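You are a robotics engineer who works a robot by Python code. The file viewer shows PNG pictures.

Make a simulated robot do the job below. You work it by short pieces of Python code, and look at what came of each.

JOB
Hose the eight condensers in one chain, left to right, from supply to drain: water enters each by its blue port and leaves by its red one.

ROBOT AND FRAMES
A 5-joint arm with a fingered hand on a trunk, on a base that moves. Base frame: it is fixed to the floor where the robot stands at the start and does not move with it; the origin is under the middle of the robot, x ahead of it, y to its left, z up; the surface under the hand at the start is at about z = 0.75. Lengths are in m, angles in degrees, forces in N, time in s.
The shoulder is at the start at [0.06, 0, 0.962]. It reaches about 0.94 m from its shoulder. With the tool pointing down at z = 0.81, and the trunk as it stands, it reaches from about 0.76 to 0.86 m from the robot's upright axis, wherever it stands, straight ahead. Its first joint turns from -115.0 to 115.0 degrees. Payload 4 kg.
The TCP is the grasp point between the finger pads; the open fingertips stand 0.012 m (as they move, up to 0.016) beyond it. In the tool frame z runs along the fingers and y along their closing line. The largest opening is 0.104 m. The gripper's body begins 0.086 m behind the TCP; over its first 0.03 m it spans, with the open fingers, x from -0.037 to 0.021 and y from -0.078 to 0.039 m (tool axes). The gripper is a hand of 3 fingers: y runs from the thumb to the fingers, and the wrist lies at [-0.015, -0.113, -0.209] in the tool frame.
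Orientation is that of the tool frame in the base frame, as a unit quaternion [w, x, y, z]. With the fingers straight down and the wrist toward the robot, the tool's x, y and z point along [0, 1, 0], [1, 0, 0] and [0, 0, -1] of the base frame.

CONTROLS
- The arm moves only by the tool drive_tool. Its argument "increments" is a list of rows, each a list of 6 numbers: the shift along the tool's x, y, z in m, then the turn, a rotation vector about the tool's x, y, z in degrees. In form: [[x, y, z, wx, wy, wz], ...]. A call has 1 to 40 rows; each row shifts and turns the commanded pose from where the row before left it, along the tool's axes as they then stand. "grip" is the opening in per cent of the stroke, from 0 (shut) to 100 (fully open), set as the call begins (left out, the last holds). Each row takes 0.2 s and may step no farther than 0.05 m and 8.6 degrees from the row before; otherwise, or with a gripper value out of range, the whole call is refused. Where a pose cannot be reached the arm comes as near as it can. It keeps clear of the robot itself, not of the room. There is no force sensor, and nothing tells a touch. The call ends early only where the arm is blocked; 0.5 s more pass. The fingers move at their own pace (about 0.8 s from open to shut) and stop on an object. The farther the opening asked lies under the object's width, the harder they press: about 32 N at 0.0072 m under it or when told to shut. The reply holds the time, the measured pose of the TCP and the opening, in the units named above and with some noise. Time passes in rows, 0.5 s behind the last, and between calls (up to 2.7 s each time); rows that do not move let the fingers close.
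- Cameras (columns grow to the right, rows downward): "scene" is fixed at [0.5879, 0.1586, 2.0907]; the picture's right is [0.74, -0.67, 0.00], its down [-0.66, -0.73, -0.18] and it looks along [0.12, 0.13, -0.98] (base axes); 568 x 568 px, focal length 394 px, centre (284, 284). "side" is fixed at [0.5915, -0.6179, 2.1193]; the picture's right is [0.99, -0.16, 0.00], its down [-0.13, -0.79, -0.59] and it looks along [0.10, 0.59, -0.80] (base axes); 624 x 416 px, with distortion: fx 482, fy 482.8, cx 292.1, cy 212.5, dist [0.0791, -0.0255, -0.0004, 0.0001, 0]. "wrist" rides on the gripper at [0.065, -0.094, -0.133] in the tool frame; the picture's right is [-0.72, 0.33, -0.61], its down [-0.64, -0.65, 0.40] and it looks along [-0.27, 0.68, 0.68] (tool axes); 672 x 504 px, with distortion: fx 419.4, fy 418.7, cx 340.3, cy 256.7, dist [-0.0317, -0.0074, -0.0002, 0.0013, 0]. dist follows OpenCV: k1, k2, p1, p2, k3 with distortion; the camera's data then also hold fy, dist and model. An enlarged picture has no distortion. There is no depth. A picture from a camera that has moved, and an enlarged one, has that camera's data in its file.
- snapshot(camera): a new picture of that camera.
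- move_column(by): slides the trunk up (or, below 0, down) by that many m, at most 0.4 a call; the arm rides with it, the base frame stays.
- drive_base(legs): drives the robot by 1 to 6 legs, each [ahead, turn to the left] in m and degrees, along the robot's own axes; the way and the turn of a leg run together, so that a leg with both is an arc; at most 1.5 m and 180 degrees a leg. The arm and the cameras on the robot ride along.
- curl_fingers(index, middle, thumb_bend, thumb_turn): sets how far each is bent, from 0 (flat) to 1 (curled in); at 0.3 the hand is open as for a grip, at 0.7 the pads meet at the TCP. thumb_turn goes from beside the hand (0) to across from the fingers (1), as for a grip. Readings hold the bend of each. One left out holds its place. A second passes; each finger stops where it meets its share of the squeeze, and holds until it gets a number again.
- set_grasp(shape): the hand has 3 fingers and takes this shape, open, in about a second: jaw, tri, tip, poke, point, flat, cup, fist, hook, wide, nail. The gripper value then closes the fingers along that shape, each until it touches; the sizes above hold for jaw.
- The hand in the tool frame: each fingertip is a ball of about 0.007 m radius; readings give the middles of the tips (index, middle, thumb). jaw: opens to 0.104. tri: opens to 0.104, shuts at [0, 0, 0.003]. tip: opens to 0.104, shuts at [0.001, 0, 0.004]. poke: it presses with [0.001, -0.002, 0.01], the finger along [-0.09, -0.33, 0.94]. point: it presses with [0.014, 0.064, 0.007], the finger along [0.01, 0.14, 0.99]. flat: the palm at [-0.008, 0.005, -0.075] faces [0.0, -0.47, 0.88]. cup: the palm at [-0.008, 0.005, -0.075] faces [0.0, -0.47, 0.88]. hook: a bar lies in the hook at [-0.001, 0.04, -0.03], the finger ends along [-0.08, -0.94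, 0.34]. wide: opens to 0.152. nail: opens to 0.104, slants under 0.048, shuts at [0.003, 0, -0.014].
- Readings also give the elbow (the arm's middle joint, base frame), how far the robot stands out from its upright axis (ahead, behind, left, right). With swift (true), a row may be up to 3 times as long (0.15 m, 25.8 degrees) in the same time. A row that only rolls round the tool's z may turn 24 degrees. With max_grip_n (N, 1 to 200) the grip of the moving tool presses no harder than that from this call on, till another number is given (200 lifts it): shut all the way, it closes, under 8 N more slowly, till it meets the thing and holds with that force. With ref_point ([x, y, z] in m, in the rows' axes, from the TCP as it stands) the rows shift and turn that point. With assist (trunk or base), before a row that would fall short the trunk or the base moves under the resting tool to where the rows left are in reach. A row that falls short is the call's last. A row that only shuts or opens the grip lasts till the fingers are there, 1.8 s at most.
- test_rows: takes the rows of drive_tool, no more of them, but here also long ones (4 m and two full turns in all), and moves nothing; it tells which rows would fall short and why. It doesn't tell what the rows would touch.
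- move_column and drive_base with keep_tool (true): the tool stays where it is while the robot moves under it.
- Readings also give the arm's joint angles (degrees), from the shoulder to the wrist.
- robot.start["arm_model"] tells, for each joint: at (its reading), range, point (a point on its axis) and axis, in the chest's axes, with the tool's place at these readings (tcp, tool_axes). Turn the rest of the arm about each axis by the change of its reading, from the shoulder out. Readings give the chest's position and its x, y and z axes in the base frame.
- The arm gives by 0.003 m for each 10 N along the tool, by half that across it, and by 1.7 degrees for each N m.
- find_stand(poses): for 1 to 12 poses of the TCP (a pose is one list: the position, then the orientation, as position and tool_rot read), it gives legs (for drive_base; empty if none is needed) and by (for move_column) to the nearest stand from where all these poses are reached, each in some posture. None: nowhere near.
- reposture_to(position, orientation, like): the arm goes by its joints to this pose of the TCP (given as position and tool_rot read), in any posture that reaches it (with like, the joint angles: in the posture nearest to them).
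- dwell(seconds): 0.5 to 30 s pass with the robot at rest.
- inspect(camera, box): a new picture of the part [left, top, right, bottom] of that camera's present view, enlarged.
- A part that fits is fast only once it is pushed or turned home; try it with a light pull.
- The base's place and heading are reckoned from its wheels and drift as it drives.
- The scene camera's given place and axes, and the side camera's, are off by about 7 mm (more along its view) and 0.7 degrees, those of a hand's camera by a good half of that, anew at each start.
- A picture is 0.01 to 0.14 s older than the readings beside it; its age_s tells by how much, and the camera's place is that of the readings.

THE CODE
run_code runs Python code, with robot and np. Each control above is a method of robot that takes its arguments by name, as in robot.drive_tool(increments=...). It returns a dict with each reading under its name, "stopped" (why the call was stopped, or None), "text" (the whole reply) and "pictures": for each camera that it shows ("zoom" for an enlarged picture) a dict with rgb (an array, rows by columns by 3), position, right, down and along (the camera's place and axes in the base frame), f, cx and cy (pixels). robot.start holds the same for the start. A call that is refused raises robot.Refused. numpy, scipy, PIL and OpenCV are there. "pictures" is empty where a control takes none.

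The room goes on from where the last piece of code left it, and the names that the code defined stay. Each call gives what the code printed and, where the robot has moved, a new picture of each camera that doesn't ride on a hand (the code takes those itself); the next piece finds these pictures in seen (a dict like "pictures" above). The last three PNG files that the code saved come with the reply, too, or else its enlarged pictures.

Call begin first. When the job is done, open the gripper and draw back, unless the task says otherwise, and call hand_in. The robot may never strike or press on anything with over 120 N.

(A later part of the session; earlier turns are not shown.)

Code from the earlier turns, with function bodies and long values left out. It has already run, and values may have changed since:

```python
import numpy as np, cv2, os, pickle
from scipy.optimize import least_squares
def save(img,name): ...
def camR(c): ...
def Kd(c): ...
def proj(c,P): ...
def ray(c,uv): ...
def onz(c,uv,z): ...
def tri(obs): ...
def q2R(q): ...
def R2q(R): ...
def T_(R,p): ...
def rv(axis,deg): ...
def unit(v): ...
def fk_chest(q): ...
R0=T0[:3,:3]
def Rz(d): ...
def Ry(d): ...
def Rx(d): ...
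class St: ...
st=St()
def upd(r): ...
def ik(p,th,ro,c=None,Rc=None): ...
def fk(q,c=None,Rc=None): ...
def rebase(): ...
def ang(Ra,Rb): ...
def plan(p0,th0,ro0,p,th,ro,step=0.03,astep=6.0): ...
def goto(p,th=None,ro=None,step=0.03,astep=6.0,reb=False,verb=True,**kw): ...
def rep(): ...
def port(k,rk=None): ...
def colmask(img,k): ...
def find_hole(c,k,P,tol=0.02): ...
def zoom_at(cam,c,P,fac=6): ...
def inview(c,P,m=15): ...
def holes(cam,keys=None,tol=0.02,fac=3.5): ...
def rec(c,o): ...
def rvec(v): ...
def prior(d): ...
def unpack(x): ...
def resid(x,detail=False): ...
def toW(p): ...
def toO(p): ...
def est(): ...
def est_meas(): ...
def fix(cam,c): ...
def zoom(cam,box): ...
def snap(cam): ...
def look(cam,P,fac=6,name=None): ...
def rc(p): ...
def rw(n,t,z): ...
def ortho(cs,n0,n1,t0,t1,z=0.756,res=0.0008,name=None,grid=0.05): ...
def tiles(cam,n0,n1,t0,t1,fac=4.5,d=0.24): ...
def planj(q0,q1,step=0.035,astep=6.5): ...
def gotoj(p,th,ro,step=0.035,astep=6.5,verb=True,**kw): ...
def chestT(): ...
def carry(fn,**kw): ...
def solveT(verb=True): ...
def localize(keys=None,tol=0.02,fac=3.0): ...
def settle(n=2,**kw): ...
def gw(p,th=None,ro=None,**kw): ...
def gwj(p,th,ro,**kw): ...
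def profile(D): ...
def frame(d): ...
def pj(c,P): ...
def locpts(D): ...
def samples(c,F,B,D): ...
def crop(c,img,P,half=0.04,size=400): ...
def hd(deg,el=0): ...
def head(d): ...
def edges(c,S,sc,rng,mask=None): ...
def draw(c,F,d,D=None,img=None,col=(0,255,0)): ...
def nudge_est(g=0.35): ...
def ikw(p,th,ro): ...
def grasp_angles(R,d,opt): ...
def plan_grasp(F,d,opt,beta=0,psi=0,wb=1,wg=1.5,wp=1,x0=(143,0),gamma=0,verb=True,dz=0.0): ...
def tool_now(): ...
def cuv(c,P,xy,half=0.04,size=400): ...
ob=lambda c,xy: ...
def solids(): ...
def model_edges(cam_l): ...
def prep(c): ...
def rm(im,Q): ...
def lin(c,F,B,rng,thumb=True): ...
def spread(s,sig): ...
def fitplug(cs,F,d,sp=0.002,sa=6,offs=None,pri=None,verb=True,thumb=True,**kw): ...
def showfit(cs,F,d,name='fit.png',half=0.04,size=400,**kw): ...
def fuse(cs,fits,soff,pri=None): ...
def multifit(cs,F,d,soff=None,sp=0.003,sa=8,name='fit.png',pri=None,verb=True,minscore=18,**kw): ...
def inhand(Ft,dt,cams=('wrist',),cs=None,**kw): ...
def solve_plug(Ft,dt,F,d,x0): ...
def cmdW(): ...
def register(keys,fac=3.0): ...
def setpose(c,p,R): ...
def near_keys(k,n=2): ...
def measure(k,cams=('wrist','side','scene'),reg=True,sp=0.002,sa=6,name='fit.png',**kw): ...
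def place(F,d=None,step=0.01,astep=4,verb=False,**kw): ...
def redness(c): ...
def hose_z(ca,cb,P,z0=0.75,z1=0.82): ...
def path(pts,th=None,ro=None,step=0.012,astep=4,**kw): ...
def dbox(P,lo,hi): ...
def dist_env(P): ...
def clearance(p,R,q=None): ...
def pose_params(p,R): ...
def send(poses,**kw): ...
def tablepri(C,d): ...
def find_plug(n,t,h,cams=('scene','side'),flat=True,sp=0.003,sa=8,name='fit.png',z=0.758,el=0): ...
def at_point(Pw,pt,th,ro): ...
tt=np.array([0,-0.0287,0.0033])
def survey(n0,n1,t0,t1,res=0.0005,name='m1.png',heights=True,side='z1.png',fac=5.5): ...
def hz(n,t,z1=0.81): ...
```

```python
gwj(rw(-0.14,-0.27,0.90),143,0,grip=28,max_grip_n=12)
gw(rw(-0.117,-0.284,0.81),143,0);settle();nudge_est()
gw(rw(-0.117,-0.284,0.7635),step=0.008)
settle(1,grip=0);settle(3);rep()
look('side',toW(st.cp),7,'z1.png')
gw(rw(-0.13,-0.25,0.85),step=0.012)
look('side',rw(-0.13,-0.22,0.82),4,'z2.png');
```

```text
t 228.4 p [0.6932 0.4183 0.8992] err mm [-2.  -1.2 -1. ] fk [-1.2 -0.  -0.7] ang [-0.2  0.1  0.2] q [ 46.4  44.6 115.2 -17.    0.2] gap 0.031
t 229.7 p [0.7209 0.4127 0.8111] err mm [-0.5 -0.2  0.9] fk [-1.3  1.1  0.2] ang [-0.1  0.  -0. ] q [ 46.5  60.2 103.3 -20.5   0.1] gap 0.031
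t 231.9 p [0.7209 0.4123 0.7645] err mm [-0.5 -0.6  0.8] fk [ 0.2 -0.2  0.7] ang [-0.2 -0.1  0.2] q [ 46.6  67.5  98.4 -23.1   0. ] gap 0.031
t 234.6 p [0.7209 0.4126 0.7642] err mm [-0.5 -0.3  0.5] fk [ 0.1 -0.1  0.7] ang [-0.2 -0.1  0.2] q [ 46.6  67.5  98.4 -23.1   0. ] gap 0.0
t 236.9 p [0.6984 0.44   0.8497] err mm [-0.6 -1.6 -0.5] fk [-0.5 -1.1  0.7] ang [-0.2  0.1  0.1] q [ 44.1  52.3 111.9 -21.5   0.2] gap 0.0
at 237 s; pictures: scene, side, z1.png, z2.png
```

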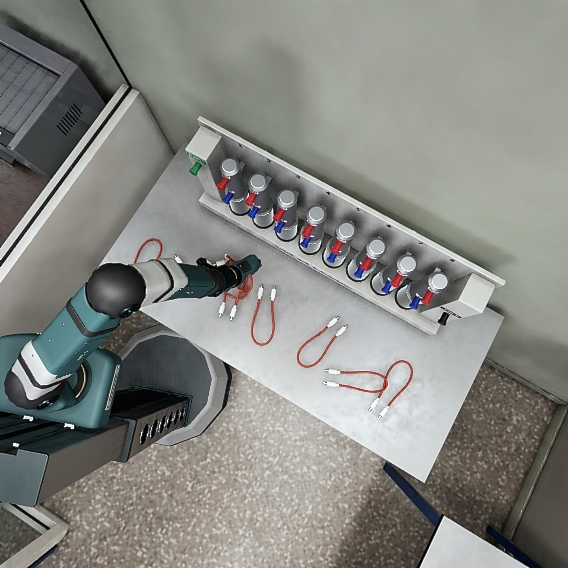

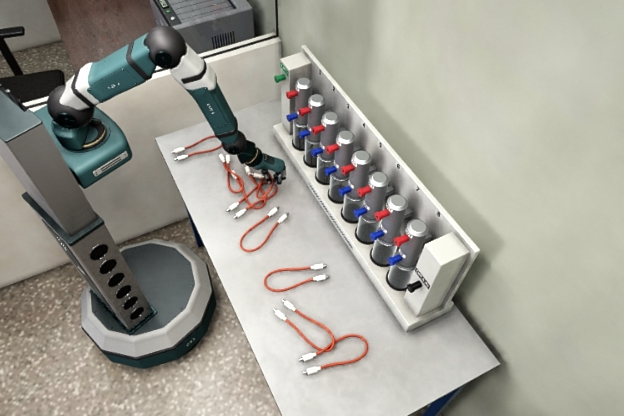

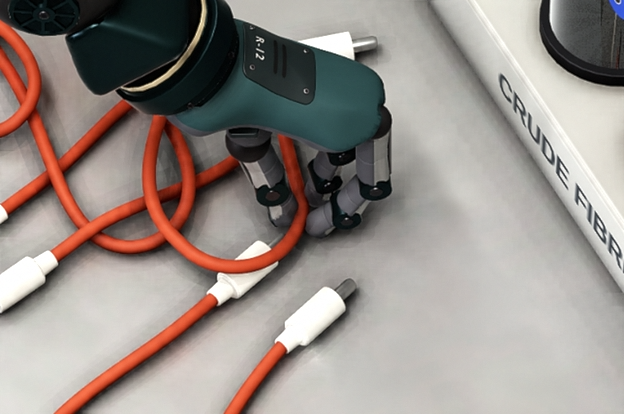

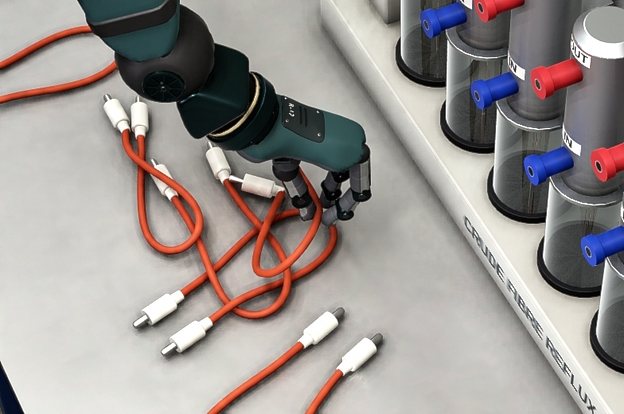

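```python
path([(rw(-0.17,-0.2,0.97),146,0),(rw(-0.18,-0.12,1.09),150,0),(rw(-0.14,0.15,1.09),180,75+20)],step=0.02);settle(5);rep()
zs=look('scene',rw(-0.13,0.15,0.92),4,'z1.png');zd=look('side',rw(-0.13,0.15,0.92),3.2,'z2.png')
```

```text
t 246.6 p [0.5721 0.8209 1.0889] err mm [-0.3 -0.2 -1.3] fk [-1.1 -0.2  0. ] ang [ 0.   0.  -0.3] q [ 2.  28.1 96.2 55.5 94.8] gap 0.0
at 247 s; pictures: scene, side, z1.png, z2.png
```

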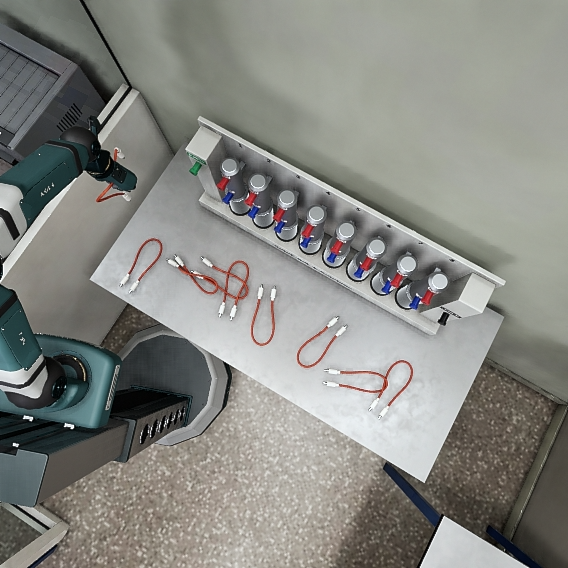

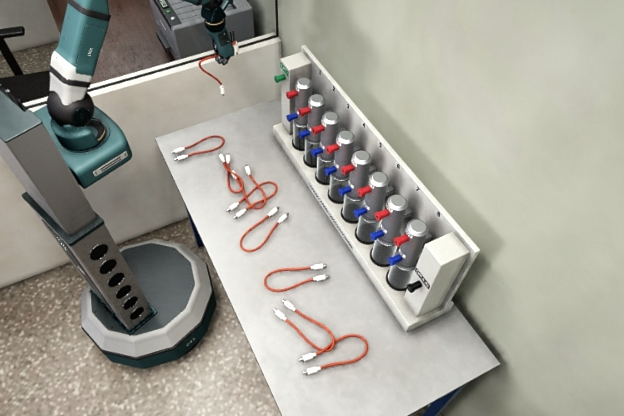

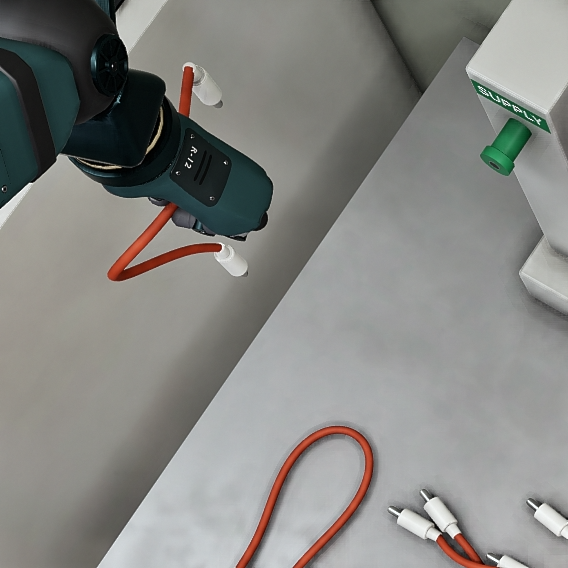

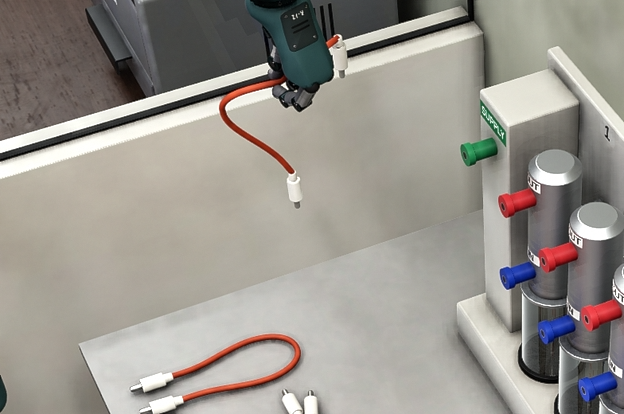

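```python
def hang_fit(F0,name='fit.png',cams=('scene','side'),sp=0.006):
    d=np.array([0,0,-1.]);cs=[look(c,F0-0.012*d,6) for c in cams]
    F,d=multifit(cs,F0,d,[0.0005]*len(cs),sp,10,name);print('plug',rc(F),head(d));return F,d
a=tri([(zs,(207,89)),(zd,(341,57))]);b=tri([(zs,(233,261)),(zd,(294,189))]);print(rc(a[0]),a[1],rc(b[0]),b[1],rc(tri([(zs,(111,275)),(zd,(222,110))])[0]))
gw(rw(-0.09,0.06,1.05),150,0,astep=4,step=0.015);settle(5);rep()
zs=look('scene',rw(-0.09,0.08,0.92),4,'z1.png');zd=look('side',rw(-0.09,0.08,0.92),3.2,'z2.png')
```

```text
[-0.0573  0.2015  1.0632] [np.float64(0.0003930186028734696), np.float64(0.00039301860287345686)] [-0.1312  0.2062  0.902 ] [np.float64(0.000759088322850761), np.float64(0.0007590883228510705)] [-0.2053  0.1853  1.0535]
t 252.0 p [0.6467 0.7504 1.0505] err mm [0.2 0.7 0.3] fk [0.  0.2 0.4] ang [-0.2 -0.1 -0. ] q [ 10.6  26.9 108.6  14.3  -0.1] gap 0.0
t 253.2 p [0.6466 0.7504 1.0502] err mm [ 0.1  0.7 -0. ] fk [-0.1  0.   0.2] ang [-0.1  0.1  0.1] q [ 10.6  26.9 108.6  14.4   0. ] gap 0.0
at 253 s; pictures: scene, side, z1.png, z2.png
```

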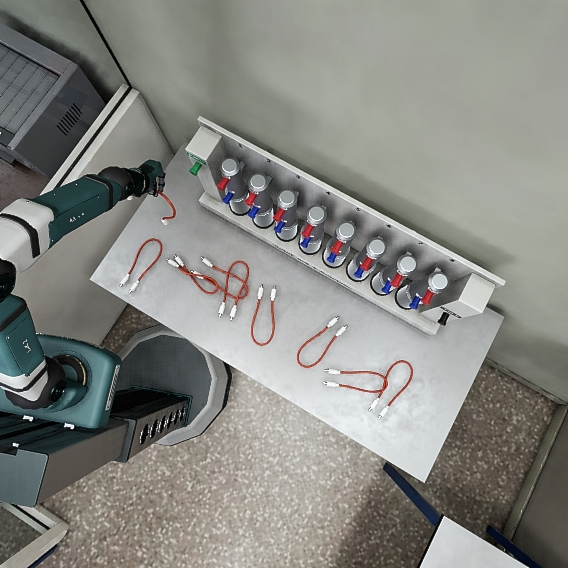

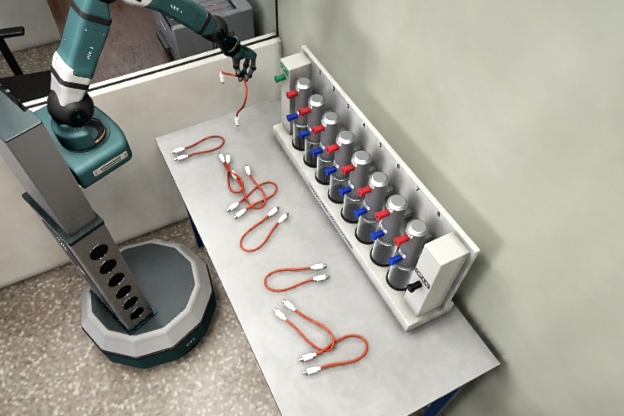

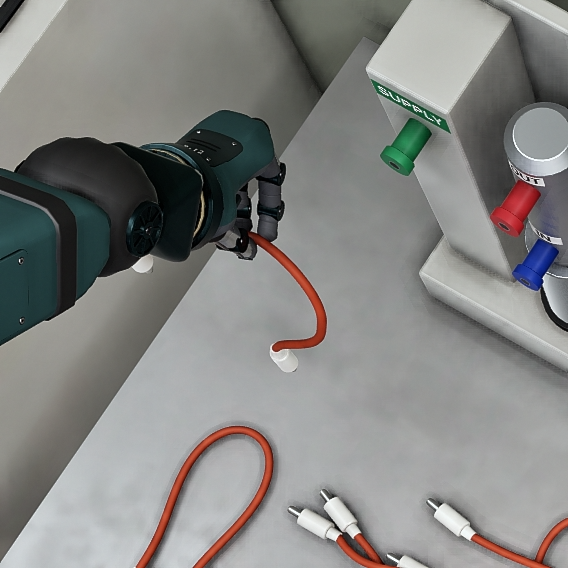

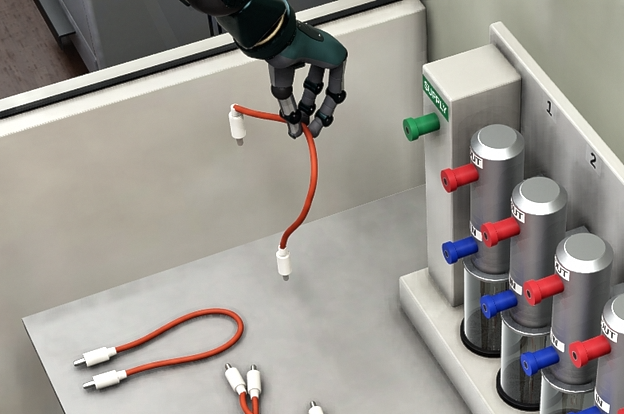

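```python
path([(rw(-0.125,0.13,1.0),150,10),(rw(-0.12,0.125,0.96),150,10),(rw(-0.095,0.09,0.90),150,15),(rw(-0.075,0.06,0.84),150,20),(rw(-0.065,0.04,0.79),150,20),(rw(-0.065,0.0,0.782),150,15),(rw(-0.075,-0.005,0.776),145,0)],step=0.012)
settle(4,grip=60);rep()
look('side',rw(-0.1,0.05,0.78),4.5,'z1.png');w=snap('wrist');save(w['rgb'],'w.png')
```

```text
t 263.3 p [0.6804 0.6904 0.776 ] err mm [ 0.5 -1.5 -0.2] fk [ 0.8 -1.1  0.3] ang [ 0.1 -0.   0. ] q [ 17.6  64.9 100.2 -20.   -0.1] gap 0.0623
at 263 s; pictures: scene, side, z1.png, w.png
```

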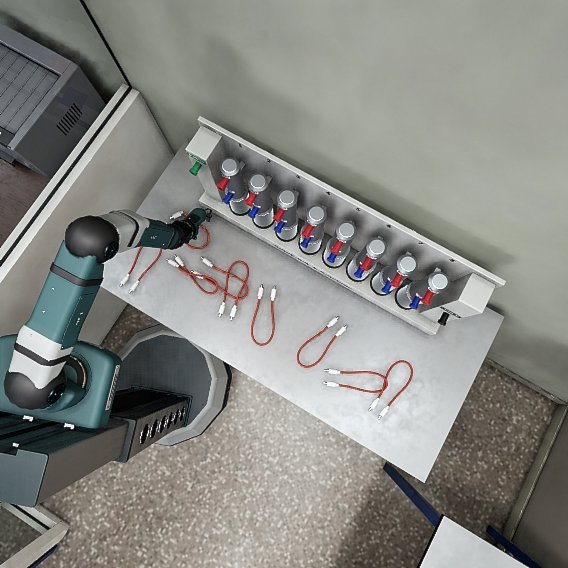

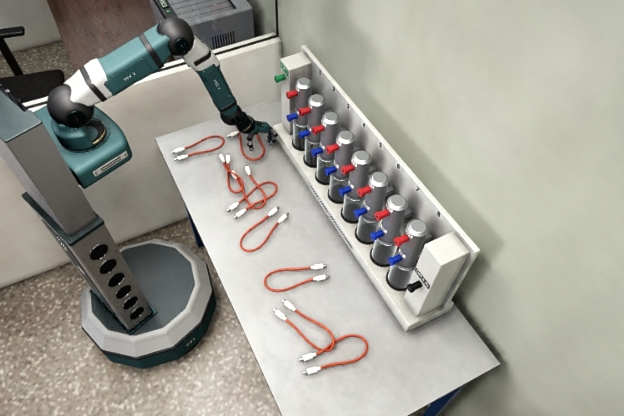

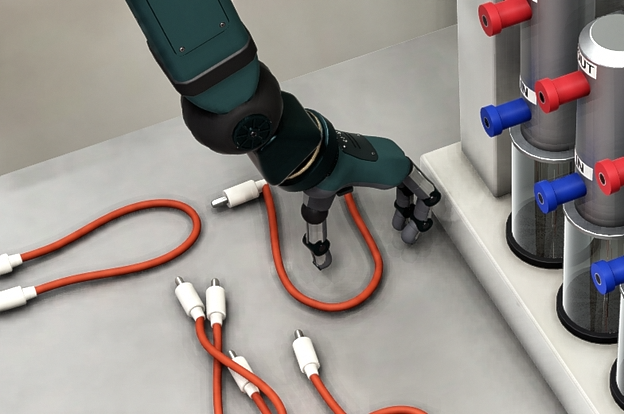

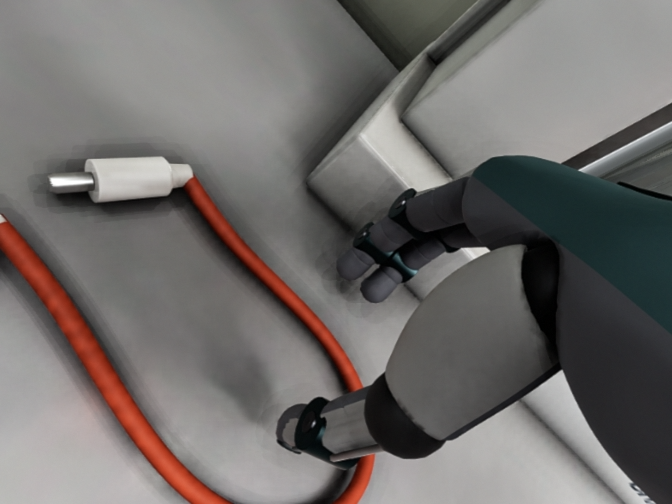

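```python
gw(rw(-0.10,-0.005,0.88),143,0,step=0.02)
gwj(rw(-0.33,-0.45,1.15),150,0,grip=30)
survey(-0.3,0.03,-0.15,0.24)
```

```text
t 265.1 p [0.6557 0.6835 0.8789] err mm [-0.3 -1.1 -1.3] fk [-0.7 -1.7 -1. ] ang [0.  0.  0.1] q [ 17.5  47.2 115.3 -19.3   0.1] gap 0.0623
t 269.8 p [0.5641 0.1928 1.151 ] err mm [-2.2  1.   0.8] fk [-1.5  1.8  1.1] ang [-0.3  0.1 -0. ] q [ 75.3  10.2 113.9  25.6   0.1] gap 0.0315
at 270 s; pictures: scene, side, m1.png, z1.png
```

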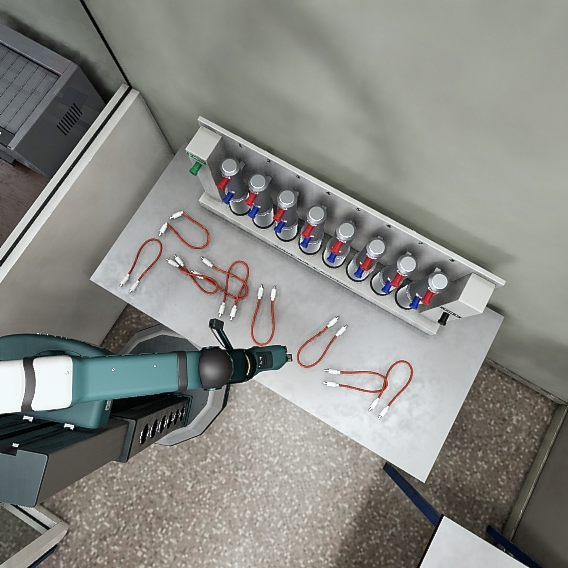

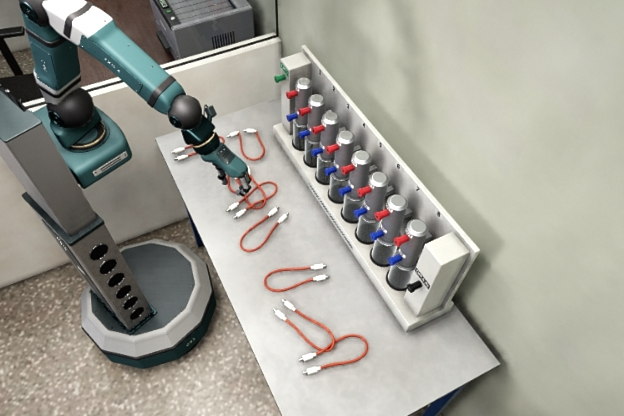

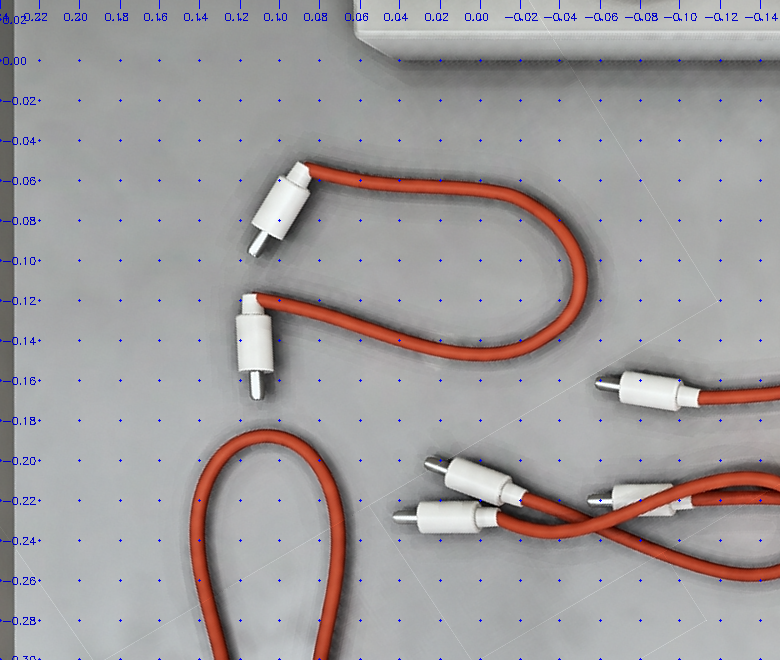

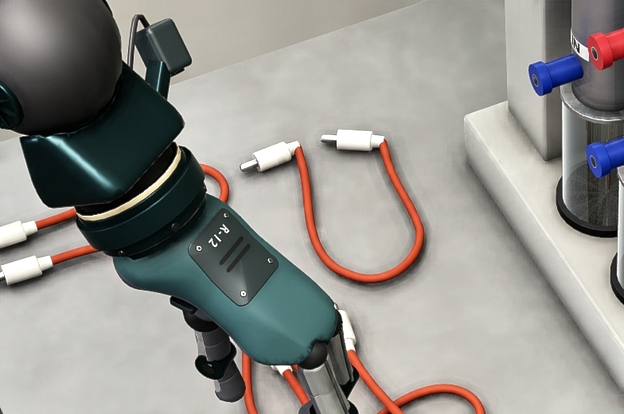

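```python
def shape(s):
    if st.r['shape']!=s: upd(robot.set_grasp(shape=s))
def pivot(F,d,h1,th=143,ro=0,R_=0.0435,lead=24,up=0.05):
    shape('poke');tip=np.array([0.001,-0.002,0.003])
    J=F-0.0375*d;J[2]=0.7592;h0=head(d)[0];dh=(h1-h0+180)%360-180;sg=np.sign(dh)
    hs=np.linspace(h0-sg*lead,h0+dh-sg*14,max(3,int(abs(dh)/8)+2))
    P=[at_point(J+R_*hd(h),tip,th,ro) for h in hs]
    gwj(P[0]+[0,0,up],th,ro,verb=False);settle();nudge_est()
    gw(P[0],step=0.008,verb=False);path(P[1:],step=0.005);rep()
    gw(at_point(J+R_*hd(hs[-1]-sg*4)+[0,0,up],tip,th,ro),step=0.012,verb=False)
F,d=find_plug(-0.0845,0.1055,150,('scene','side'))
gwj(rw(-0.14,0.05,0.9),143,0)
pivot(F,d,92)
print(st.tips)
gw(rw(-0.10,0.08,0.86),143,0)
look('wrist',rw(-0.07,0.11,0.76),2,'z1.png');
```

```text
scene score 81 off 0.2 mm depth 2.5 mm, in-view angle 0.2
  side score 75 off 0.1 mm depth 4.3 mm, in-view angle -0.1
plug [-0.0853  0.1059  0.7579] (np.float64(148.1), np.float64(-0.3))
t 274.5 p [0.6026 0.7251 0.9013] err mm [ 0.9 -0.4  1.1] fk [ 2.6 -0.1  1.3] ang [-0.1 -0.2 -0.2] q [ 10.9  41.7 122.4 -21.3  -0.3] gap 0.0315
t 283.3 p [0.6532 0.8215 0.7631] err mm [ 0.8 -0.6  0.7] fk [ 0.9 -0.7  0.7] ang [-0.1  0.1  0.3] q [  4.7  69.5  92.1 -18.8   0.2] gap 0.0
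[[ 0.0026  0.0007  0.0028]
 [-0.0087 -0.0043 -0.0471]
 [ 0.0066 -0.0035 -0.0414]]
t 286.1 p [0.6306 0.7658 0.859 ] err mm [-0.5 -0.1 -1.2] fk [ 0.4 -0.2  0.3] ang [ 0.  0. -0.] q [  8.4  51.2 111.3 -19.7   0. ] gap 0.0
at 286 s; pictures: scene, side, fit.png, z1.png
```

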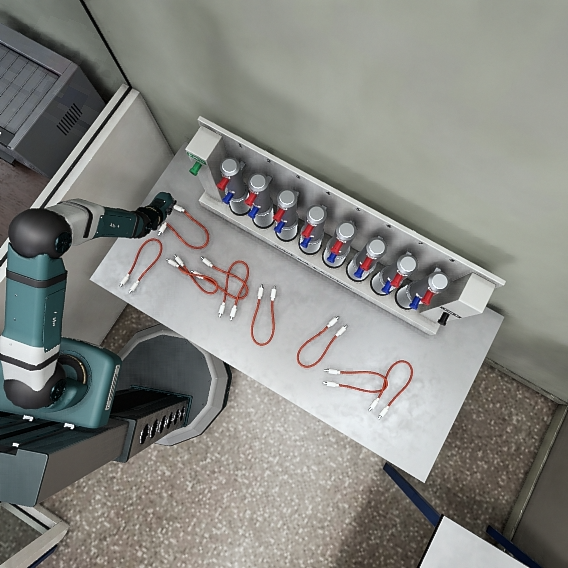

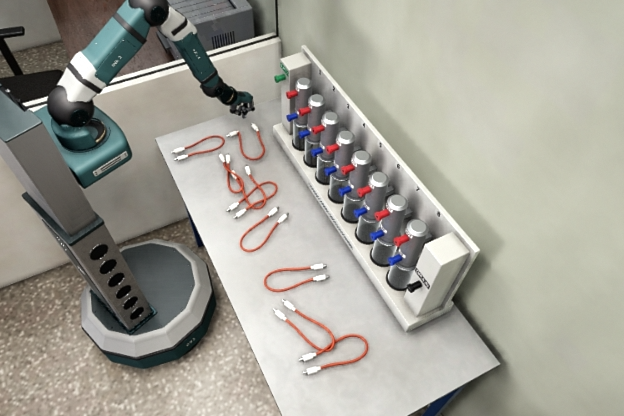

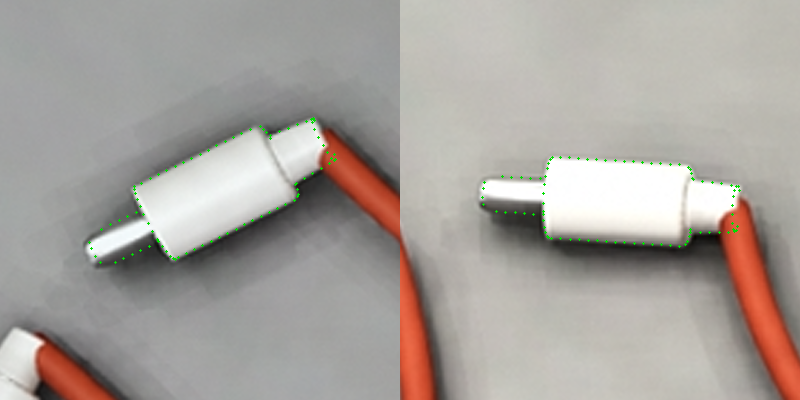

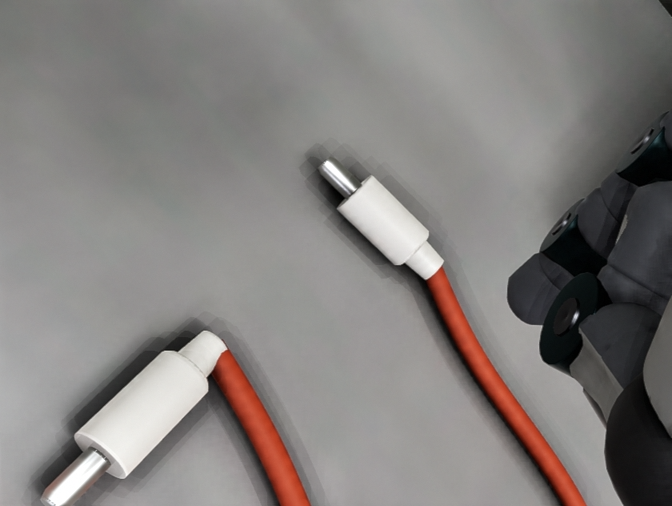

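```python
def plan_grasp(F,d,opt,beta=0,psi=0,wb=1,wg=1.5,wp=1,x0=(143,0),gamma=0,verb=True,dz=0.0,s0=-0.0152):
    C=F+s0*d
    def f(x):
        R=ikw(C,x[0],x[1])[0]; b,g,p=grasp_angles(R,d,opt); return [wb*(b-beta),wg*(g-gamma),wp*(p-psi)]
    s=least_squares(f,x0,bounds=([90,-171],[240,171])); th,ro=s.x
    R=ikw(C,th,ro)[0]; p=C-R@[0,0,0.0037]
    tips=np.array([[0.0085,0.0142,0.0042],[-0.0085,0.0142,0.0042],[0,-0.0152,0.0032],[0.0085,0.021,0.0045],[-0.0085,0.021,0.0045],[0,-0.021,0.0035]])
    low=(p+tips@R.T)[:,2].min(); p[2]+=max(0,0.7571-low)+dz
    R,q,ok=ikw(p,th,ro); b,g,ps=grasp_angles(R,d,opt)
    tau=np.degrees(np.arcsin((R.T@d)@R0[2]))
    if verb: print('grasp th %.1f ro %.1f beta %.1f gamma %.1f psi %.1f tau %.1f'%(th,ro,b,g,ps,tau),'ok',ok,q[[0,1,3,5]].round(0),'tip heights',((p+tips[:3]@R.T)[:,2]-0.75).round(4))
    return p,th,ro
J=F-0.0375*d;c=rc(J+0.0375*hd(92))
shape('tri');settle(2,grip=28)
F,d=find_plug(c[0],c[1],92,('wrist',),sp=0.006,sa=12)
gp,gth,gro=plan_grasp(F,d,1,beta=8,psi=0)
gw(gp+[0,0,0.04],gth,gro);settle();nudge_est()
c=rc(F);F,d=find_plug(c[0],c[1],head(d)[0],('wrist',),sp=0.002,sa=3)
gp,gth,gro=plan_grasp(F,d,1,beta=8,psi=0)
gw(gp+[0,0,0.01],gth,gro,step=0.008,verb=False);gw(gp,step=0.004);settle(1);rep()
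look('wrist',toW(st.cp),3.0,'z1.png');
```

```text
wrist score 107 off 0.1 mm depth 0.4 mm, in-view angle 0.0
plug [-0.0511  0.1209  0.7579] (np.float64(94.9), np.float64(-0.3))
grasp th 142.5 ro 10.8 beta 6.9 gamma -0.1 psi -0.9 tau 5.0 ok True [  8.  70.  91. -19.] tip heights [0.0093 0.0074 0.0093]
t 290.1 p [0.6744 0.8046 0.801 ] err mm [ 2.7 -0.3 -1.7] fk [ 2.1 -0.2 -0.9] ang [-0.   0.   0.2] q [  7.7  64.3  95.  -16.9  10.9] gap 0.0297
  wrist score 69 off 0.1 mm depth -0.5 mm, in-view angle 0.0
plug [-0.0511  0.1211  0.7581] (np.float64(95.2), np.float64(-0.1))
grasp th 142.4 ro 10.8 beta 6.6 gamma -0.1 psi -1.0 tau 4.6 ok True [  8.  70.  91. -19.] tip heights [0.0093 0.0074 0.0093]
t 292.9 p [0.6714 0.8031 0.7636] err mm [-0.3 -2.   0.9] fk [ 0.3 -0.3  1.9] ang [-0.2  0.   0.2] q [  7.6  69.9  91.5 -19.2  10.9] gap 0.0297
t 293.1 p [0.6715 0.8032 0.7636] err mm [-0.2 -1.9  0.9] fk [ 0.3 -0.3  1.8] ang [-0.2  0.   0.2] q [  7.6  69.9  91.5 -19.2  10.9] gap 0.0297
at 293 s; pictures: scene, side, fit.png, z1.png
```

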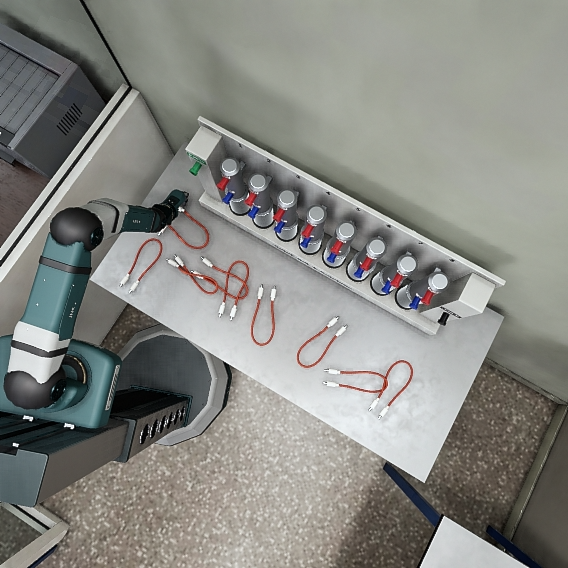

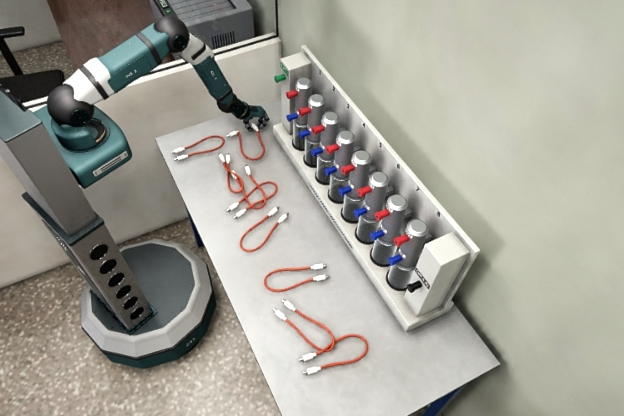

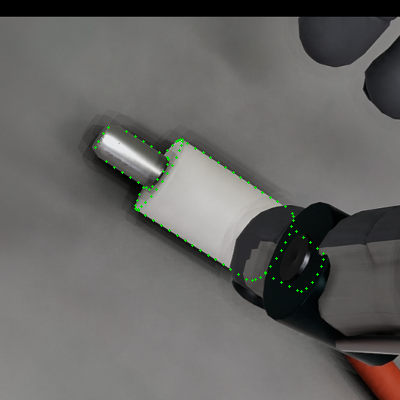

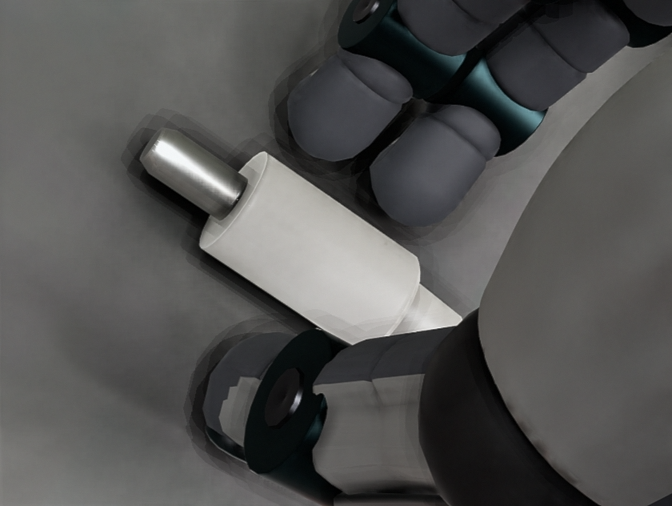

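```python
def wz(): return look('wrist',toW(st.cp)+cmdW()[1]@np.array([0.008*np.sign(st.dt[0]),0,0.002]),3.2)
def ih(z,verb=True,sp=0.002,sa=6):
    p,R=z['tool'];F,d=fitplug([z],p+R@st.Ft,R@st.dt,sp,sa,verb=False);z['fit']=(F,d)
    Ft,dt=R.T@(F-p),R.T@d;C=Ft-0.0152*dt
    if verb: print('  t %.1f score %.0f C'%(z.get('t',0),st.score),(C*1e3).round(1),'beta %.1f psi %.1f'%(np.degrees(np.arcsin(dt[2])),np.degrees(np.arcsin(dt[1]))),'tips',z.get('tips'))
    return Ft,dt
def rec_w():
    z=wz();z['t']=st.r['clock'];z['tips']=(st.tips[:,1:]*1e3).round(1).tolist();return z
p,R=cmdW();st.Ft,st.dt=R.T@(F-p),R.T@d
settle(2,grip=0,max_grip_n=200);rep()
Z=[rec_w()]
gw(toW(st.cp)+[0,0,0.04],step=0.012);Z.append(rec_w())
upd(robot.dwell(seconds=4));Z.append(rec_w())
gw(gp+[0,0,0.002],step=0.012)
for z in Z: st.Ft,st.dt=ih(z)
save(np.hstack([showfit([z],*z['fit'],None) for z in Z]),'fit.png')
```

```text
t 294.6 p [0.671  0.8037 0.7643] err mm [-0.7 -1.4  1.6] fk [-0.  -0.4  2.7] ang [-0.3  0.1  0.1] q [  7.6  69.8  91.6 -19.2  10.9] gap 0.0105
t 295.9 p [0.6722 0.8033 0.8023] err mm [ 0.5 -1.8 -0.4] fk [-0.3 -0.5 -0.8] ang [-0.1  0.1  0.2] q [  7.6  64.1  95.6 -17.4  10.9] gap 0.0001
t 301.2 p [0.6739 0.8052 0.7696] err mm [2.2 0.1 4.9] fk [1.8 0.6 4.1] ang [-0.4  0.1  0.1] q [  7.6  69.5  91.5 -18.9  10.9] gap 0.0001
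  t 294.6 score 60 C [0.2 0.8 6.3] beta 7.2 psi -2.1 tips [[12.1, 3.2], [13.4, 2.5], [-11.2, 1.8]]
  t 295.9 score 2 C [-0.3 -2.3  8.2] beta 8.0 psi -5.9 tips [[3.8, 3.9], [4.8, 3.5], [-3.1, 1.7]]
  t 299.9 score 7 C [-2.3 -4.   8.5] beta 4.5 psi -8.5 tips [[2.2, 2.5], [-5.7, -2.7], [9.0, -2.3]]
at 301 s; pictures: scene, side, fit.png
```

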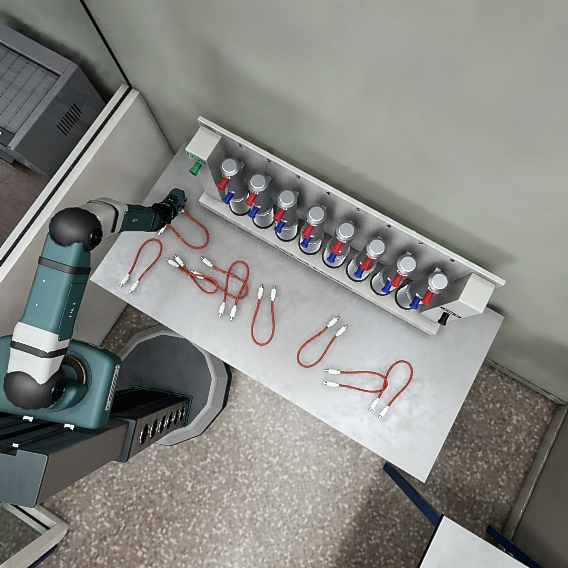

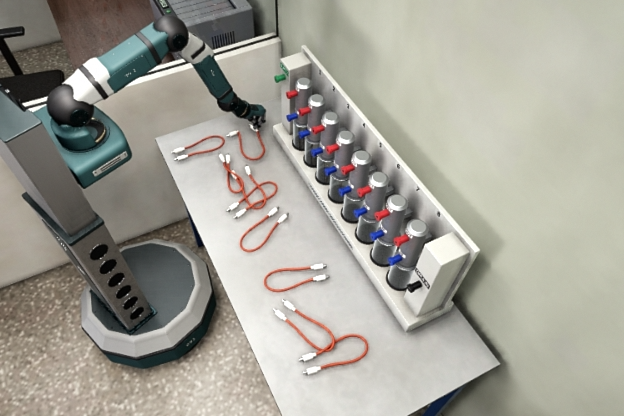

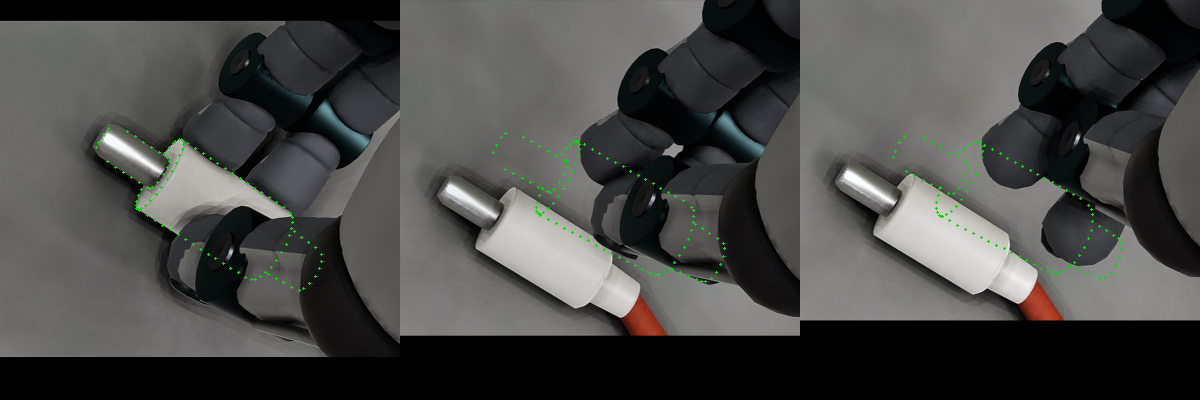

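```python
gw(gp+[0,0,0.04],step=0.015,grip=0);shape('jaw');settle(2,grip=24)
P0=rw(-0.03,0.17,0.78)
gw(P0,143,0);settle();nudge_est()
for g in (24,14):
    settle(3,grip=g);out=[]
    for z in (0.772,0.767,0.765,0.763,0.761,0.759):
        gw(rw(-0.03,0.17,z),step=0.004,verb=False);settle(1)
        out.append((z,round((toW(st.p)[2]-z)*1e3,1),round((toW(fk(st.q)[0])[2]-z)*1e3,1),round(ang(st.cR,st.R)[0],1)))
    print(g,out,(st.tips*1e3).round(1).tolist())
    if g==24: look('wrist',toW(st.cp),4,'z1.png');look('side',toW(st.cp),10,'z2.png')
    gw(P0,step=0.01,verb=False)
```

```text
t 302.6 p [0.6719 0.8046 0.8049] err mm [ 0.2 -0.5  2.2] fk [-0.3 -0.5  1.2] ang [-0.1  0.1  0.1] q [  7.6  63.8  95.8 -17.3  10.9] gap 0.0001
t 306.7 p [0.672  0.8727 0.7808] err mm [0.3 0.2 0.6] fk [ 0.7 -0.6  1.1] ang [ 0.1 -0.1 -0. ] q [  1.8  70.4  83.1 -10.5  -0.2] gap 0.0253
24 [(0.772, np.float64(1.4), np.float64(1.4), np.float64(-0.2)), (0.767, np.float64(1.1), np.float64(1.0), np.float64(-0.2)), (0.765, np.float64(-0.0), np.float64(0.7), np.float64(-0.2)), (0.763, np.float64(1.7), np.float64(1.4), np.float64(-0.2)), (0.761, np.float64(1.1), np.float64(1.5), np.float64(-0.1)), (0.759, np.float64(3.0), np.float64(3.5), np.float64(-0.2))] [[6.1, 20.2, 4.0], [-10.5, 18.8, 3.6], [-0.4, -21.1, 3.4]]
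14 [(0.772, np.float64(0.4), np.float64(1.1), np.float64(-0.2)), (0.767, np.float64(0.9), np.float64(0.8), np.float64(-0.2)), (0.765, np.float64(-0.3), np.float64(0.3), np.float64(-0.2)), (0.763, np.float64(1.0), np.float64(0.6), np.float64(-0.2)), (0.761, np.float64(2.1), np.float64(1.8), np.float64(-0.2)), (0.759, np.float64(2.9), np.float64(3.4), np.float64(-0.1))] [[6.2, 13.9, 4.4], [-11.0, 14.2, 4.0], [-0.1, -14.1, 2.8]]
at 323 s; pictures: scene, side, z1.png, z2.png
```

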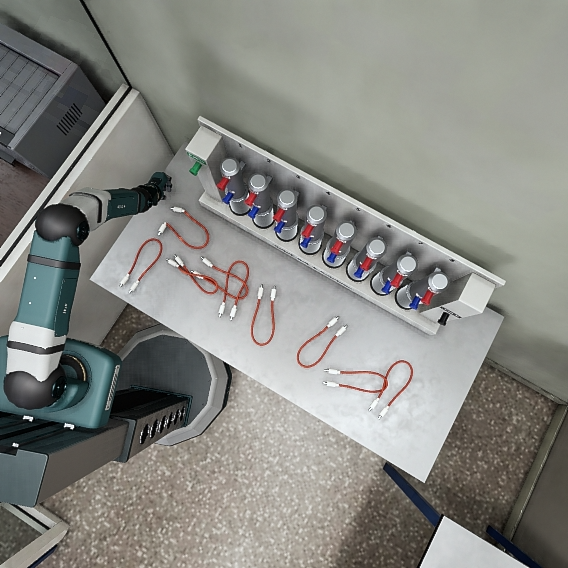

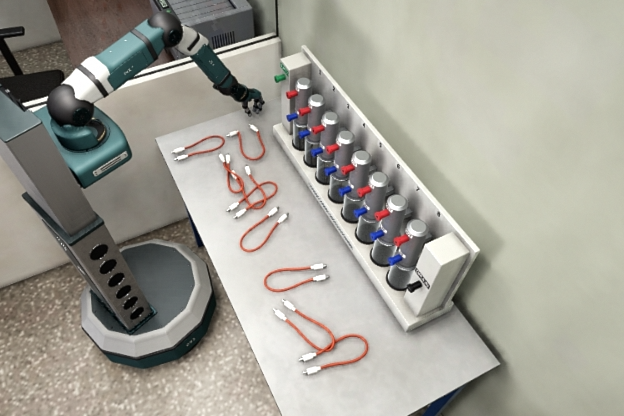

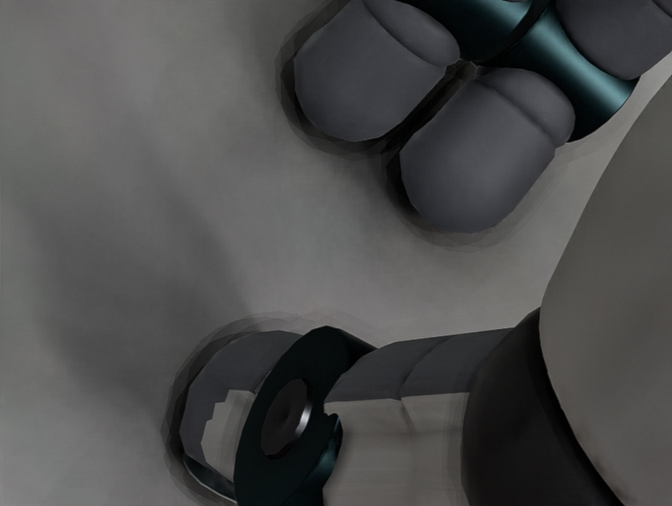

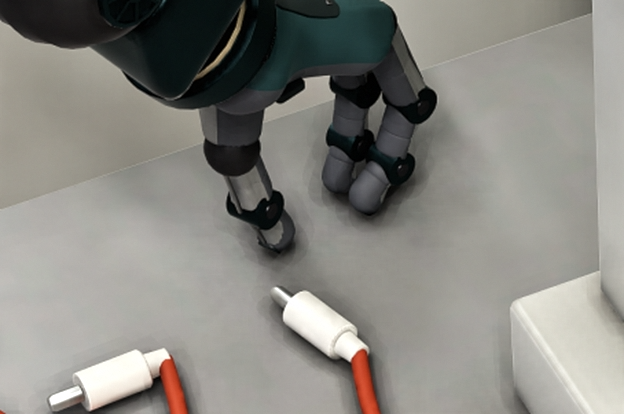

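```python
def plan_grasp(F,d,opt,beta=0,psi=0,wb=1,wg=1.5,wp=1,x0=(143,0),gamma=0,verb=True,dz=0.0,s0=None):
    s0=s0 or (-0.0132 if opt>0 else -0.018)
    C=F+s0*d
    def f(x):
        R=ikw(C,x[0],x[1])[0]; b,g,p=grasp_angles(R,d,opt); return [wb*(b-beta),wg*(g-gamma),wp*(p-psi)]
    s=least_squares(f,x0,bounds=([90,-171],[240,171])); th,ro=s.x
    R=ikw(C,th,ro)[0]; p=C-R@[0,-0.0005,0.0037]
    tips=np.array([[0.0062,0.0142,0.004],[-0.011,0.0142,0.004],[0,-0.0152,0.0032]])
    low=(p+tips@R.T)[:,2].min(); p[2]+=0.758-low+dz
    R,q,ok=ikw(p,th,ro); b,g,ps=grasp_angles(R,d,opt)
    tau=np.degrees(np.arcsin((R.T@d)@R0[2]))
    if verb: print('grasp th %.1f ro %.1f beta %.1f gamma %.1f psi %.1f tau %.1f'%(th,ro,b,g,ps,tau),'ok',ok,q[[0,1,3,5]].round(0),'tip heights',((p+tips[:3]@R.T)[:,2]-0.75).round(4))
    return p,th,ro
gw(rw(-0.075,0.10,0.83),143,0,grip=27);settle();nudge_est()
F,d=find_plug(-0.0511,0.1211,95,('wrist',),sp=0.004,sa=8)
gp,gth,gro=plan_grasp(F,d,1,beta=0,psi=0,wb=3,dz=-0.003)
gw(gp+[0,0,0.025],gth,gro,step=0.012,verb=False);gw(gp,step=0.005);settle(1);rep()
p,R=cmdW();st.Ft,st.dt=R.T@(F-p),R.T@d
settle(2,grip=0,max_grip_n=15);rep()
Z=[rec_w()]
gw(toW(st.cp)+[0,0,0.043],step=0.012);Z.append(rec_w())
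upd(robot.dwell(seconds=3));Z.append(rec_w())
upd(robot.dwell(seconds=3));Z.append(rec_w());rep()
if st.gap>0.004: gw(gp+[0,0,0.004],step=0.012);settle(2,grip=27)
for z in Z: st.Ft,st.dt=ih(z)
save(np.hstack([showfit([z],*z['fit'],None) for z in Z]),'fit.png')
```

```text
t 324.2 p [0.6472 0.7922 0.8299] err mm [-1.9 -0.2 -0.3] fk [-1.5 -0.6  0.2] ang [-0.4 -0.  -0.1] q [  6.9  57.7 103.4 -18.4   0. ] gap 0.0275
  wrist score 97 off 0.0 mm depth -0.1 mm, in-view angle 0.0
plug [-0.0592  0.1194  0.758 ] (np.float64(107.8), np.float64(-0.0))
grasp th 143.2 ro -1.0 beta -0.5 gamma 0.2 psi -3.4 tau -2.5 ok True [  7.  70.  91. -18.] tip heights [0.005  0.0052 0.0059]
t 327.8 p [0.6682 0.8047 0.7629] err mm [ 1.7 -0.3  3.6] fk [ 1.4 -0.8  3.2] ang [-0.4  0.2  0.2] q [  6.8  69.9  91.1 -18.1  -0.8] gap 0.0279
t 328.5 p [0.6673 0.8058 0.7619] err mm [0.8 0.8 2.6] fk [1.1 0.2 3.2] ang [-0.2  0.3  0.1] q [  6.7  69.9  91.  -17.9  -0.7] gap 0.0285
t 329.4 p [0.6652 0.8051 0.7621] err mm [-1.3  0.1  2.8] fk [-0.6  0.3  3.7] ang [0.1 0.2 0.2] q [  6.6  69.8  91.  -17.4  -0.7] gap 0.0123
t 331.0 p [0.6681 0.8042 0.8025] err mm [ 1.6 -0.8  0.2] fk [ 1.1 -1.   1.3] ang [-0.1  0.1  0.3] q [  6.8  63.5  95.6 -16.1  -0.9] gap 0.0061
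t 337.0 p [0.6681 0.8042 0.8023] err mm [ 1.6 -0.8 -0. ] fk [ 1.1 -1.1  1.3] ang [-0.1  0.1  0.3] q [  6.8  63.5  95.6 -16.1  -0.9] gap 0.0052
t 338.1 p [0.6672 0.8048 0.7639] err mm [ 0.7 -0.2  0.6] fk [ 0.9 -1.1  0.2] ang [-0.   0.1  0.2] q [  6.8  69.6  91.4 -17.9  -0.8] gap 0.0052
  t 329.4 score 56 C [-1.1 -5.   4.4] beta -0.7 psi 1.6 tips [[12.9, 3.8], [10.3, 4.4], [-19.5, 4.8]]
  t 331.0 score 54 C [-1.3 -5.5  4.9] beta -1.0 psi 4.4 tips [[7.5, 4.6], [5.7, 4.2], [-18.7, 3.4]]
  t 334.0 score 56 C [-1.9 -5.5  4.7] beta -1.9 psi 2.8 tips [[7.5, 4.6], [5.7, 4.9], [-17.7, 2.8]]
  t 337.0 score 56 C [-1.8 -5.7  4.5] beta -2.0 psi 2.7 tips [[7.5, 4.6], [5.7, 4.9], [-17.7, 2.8]]
at 340 s; pictures: scene, side, fit.png
```

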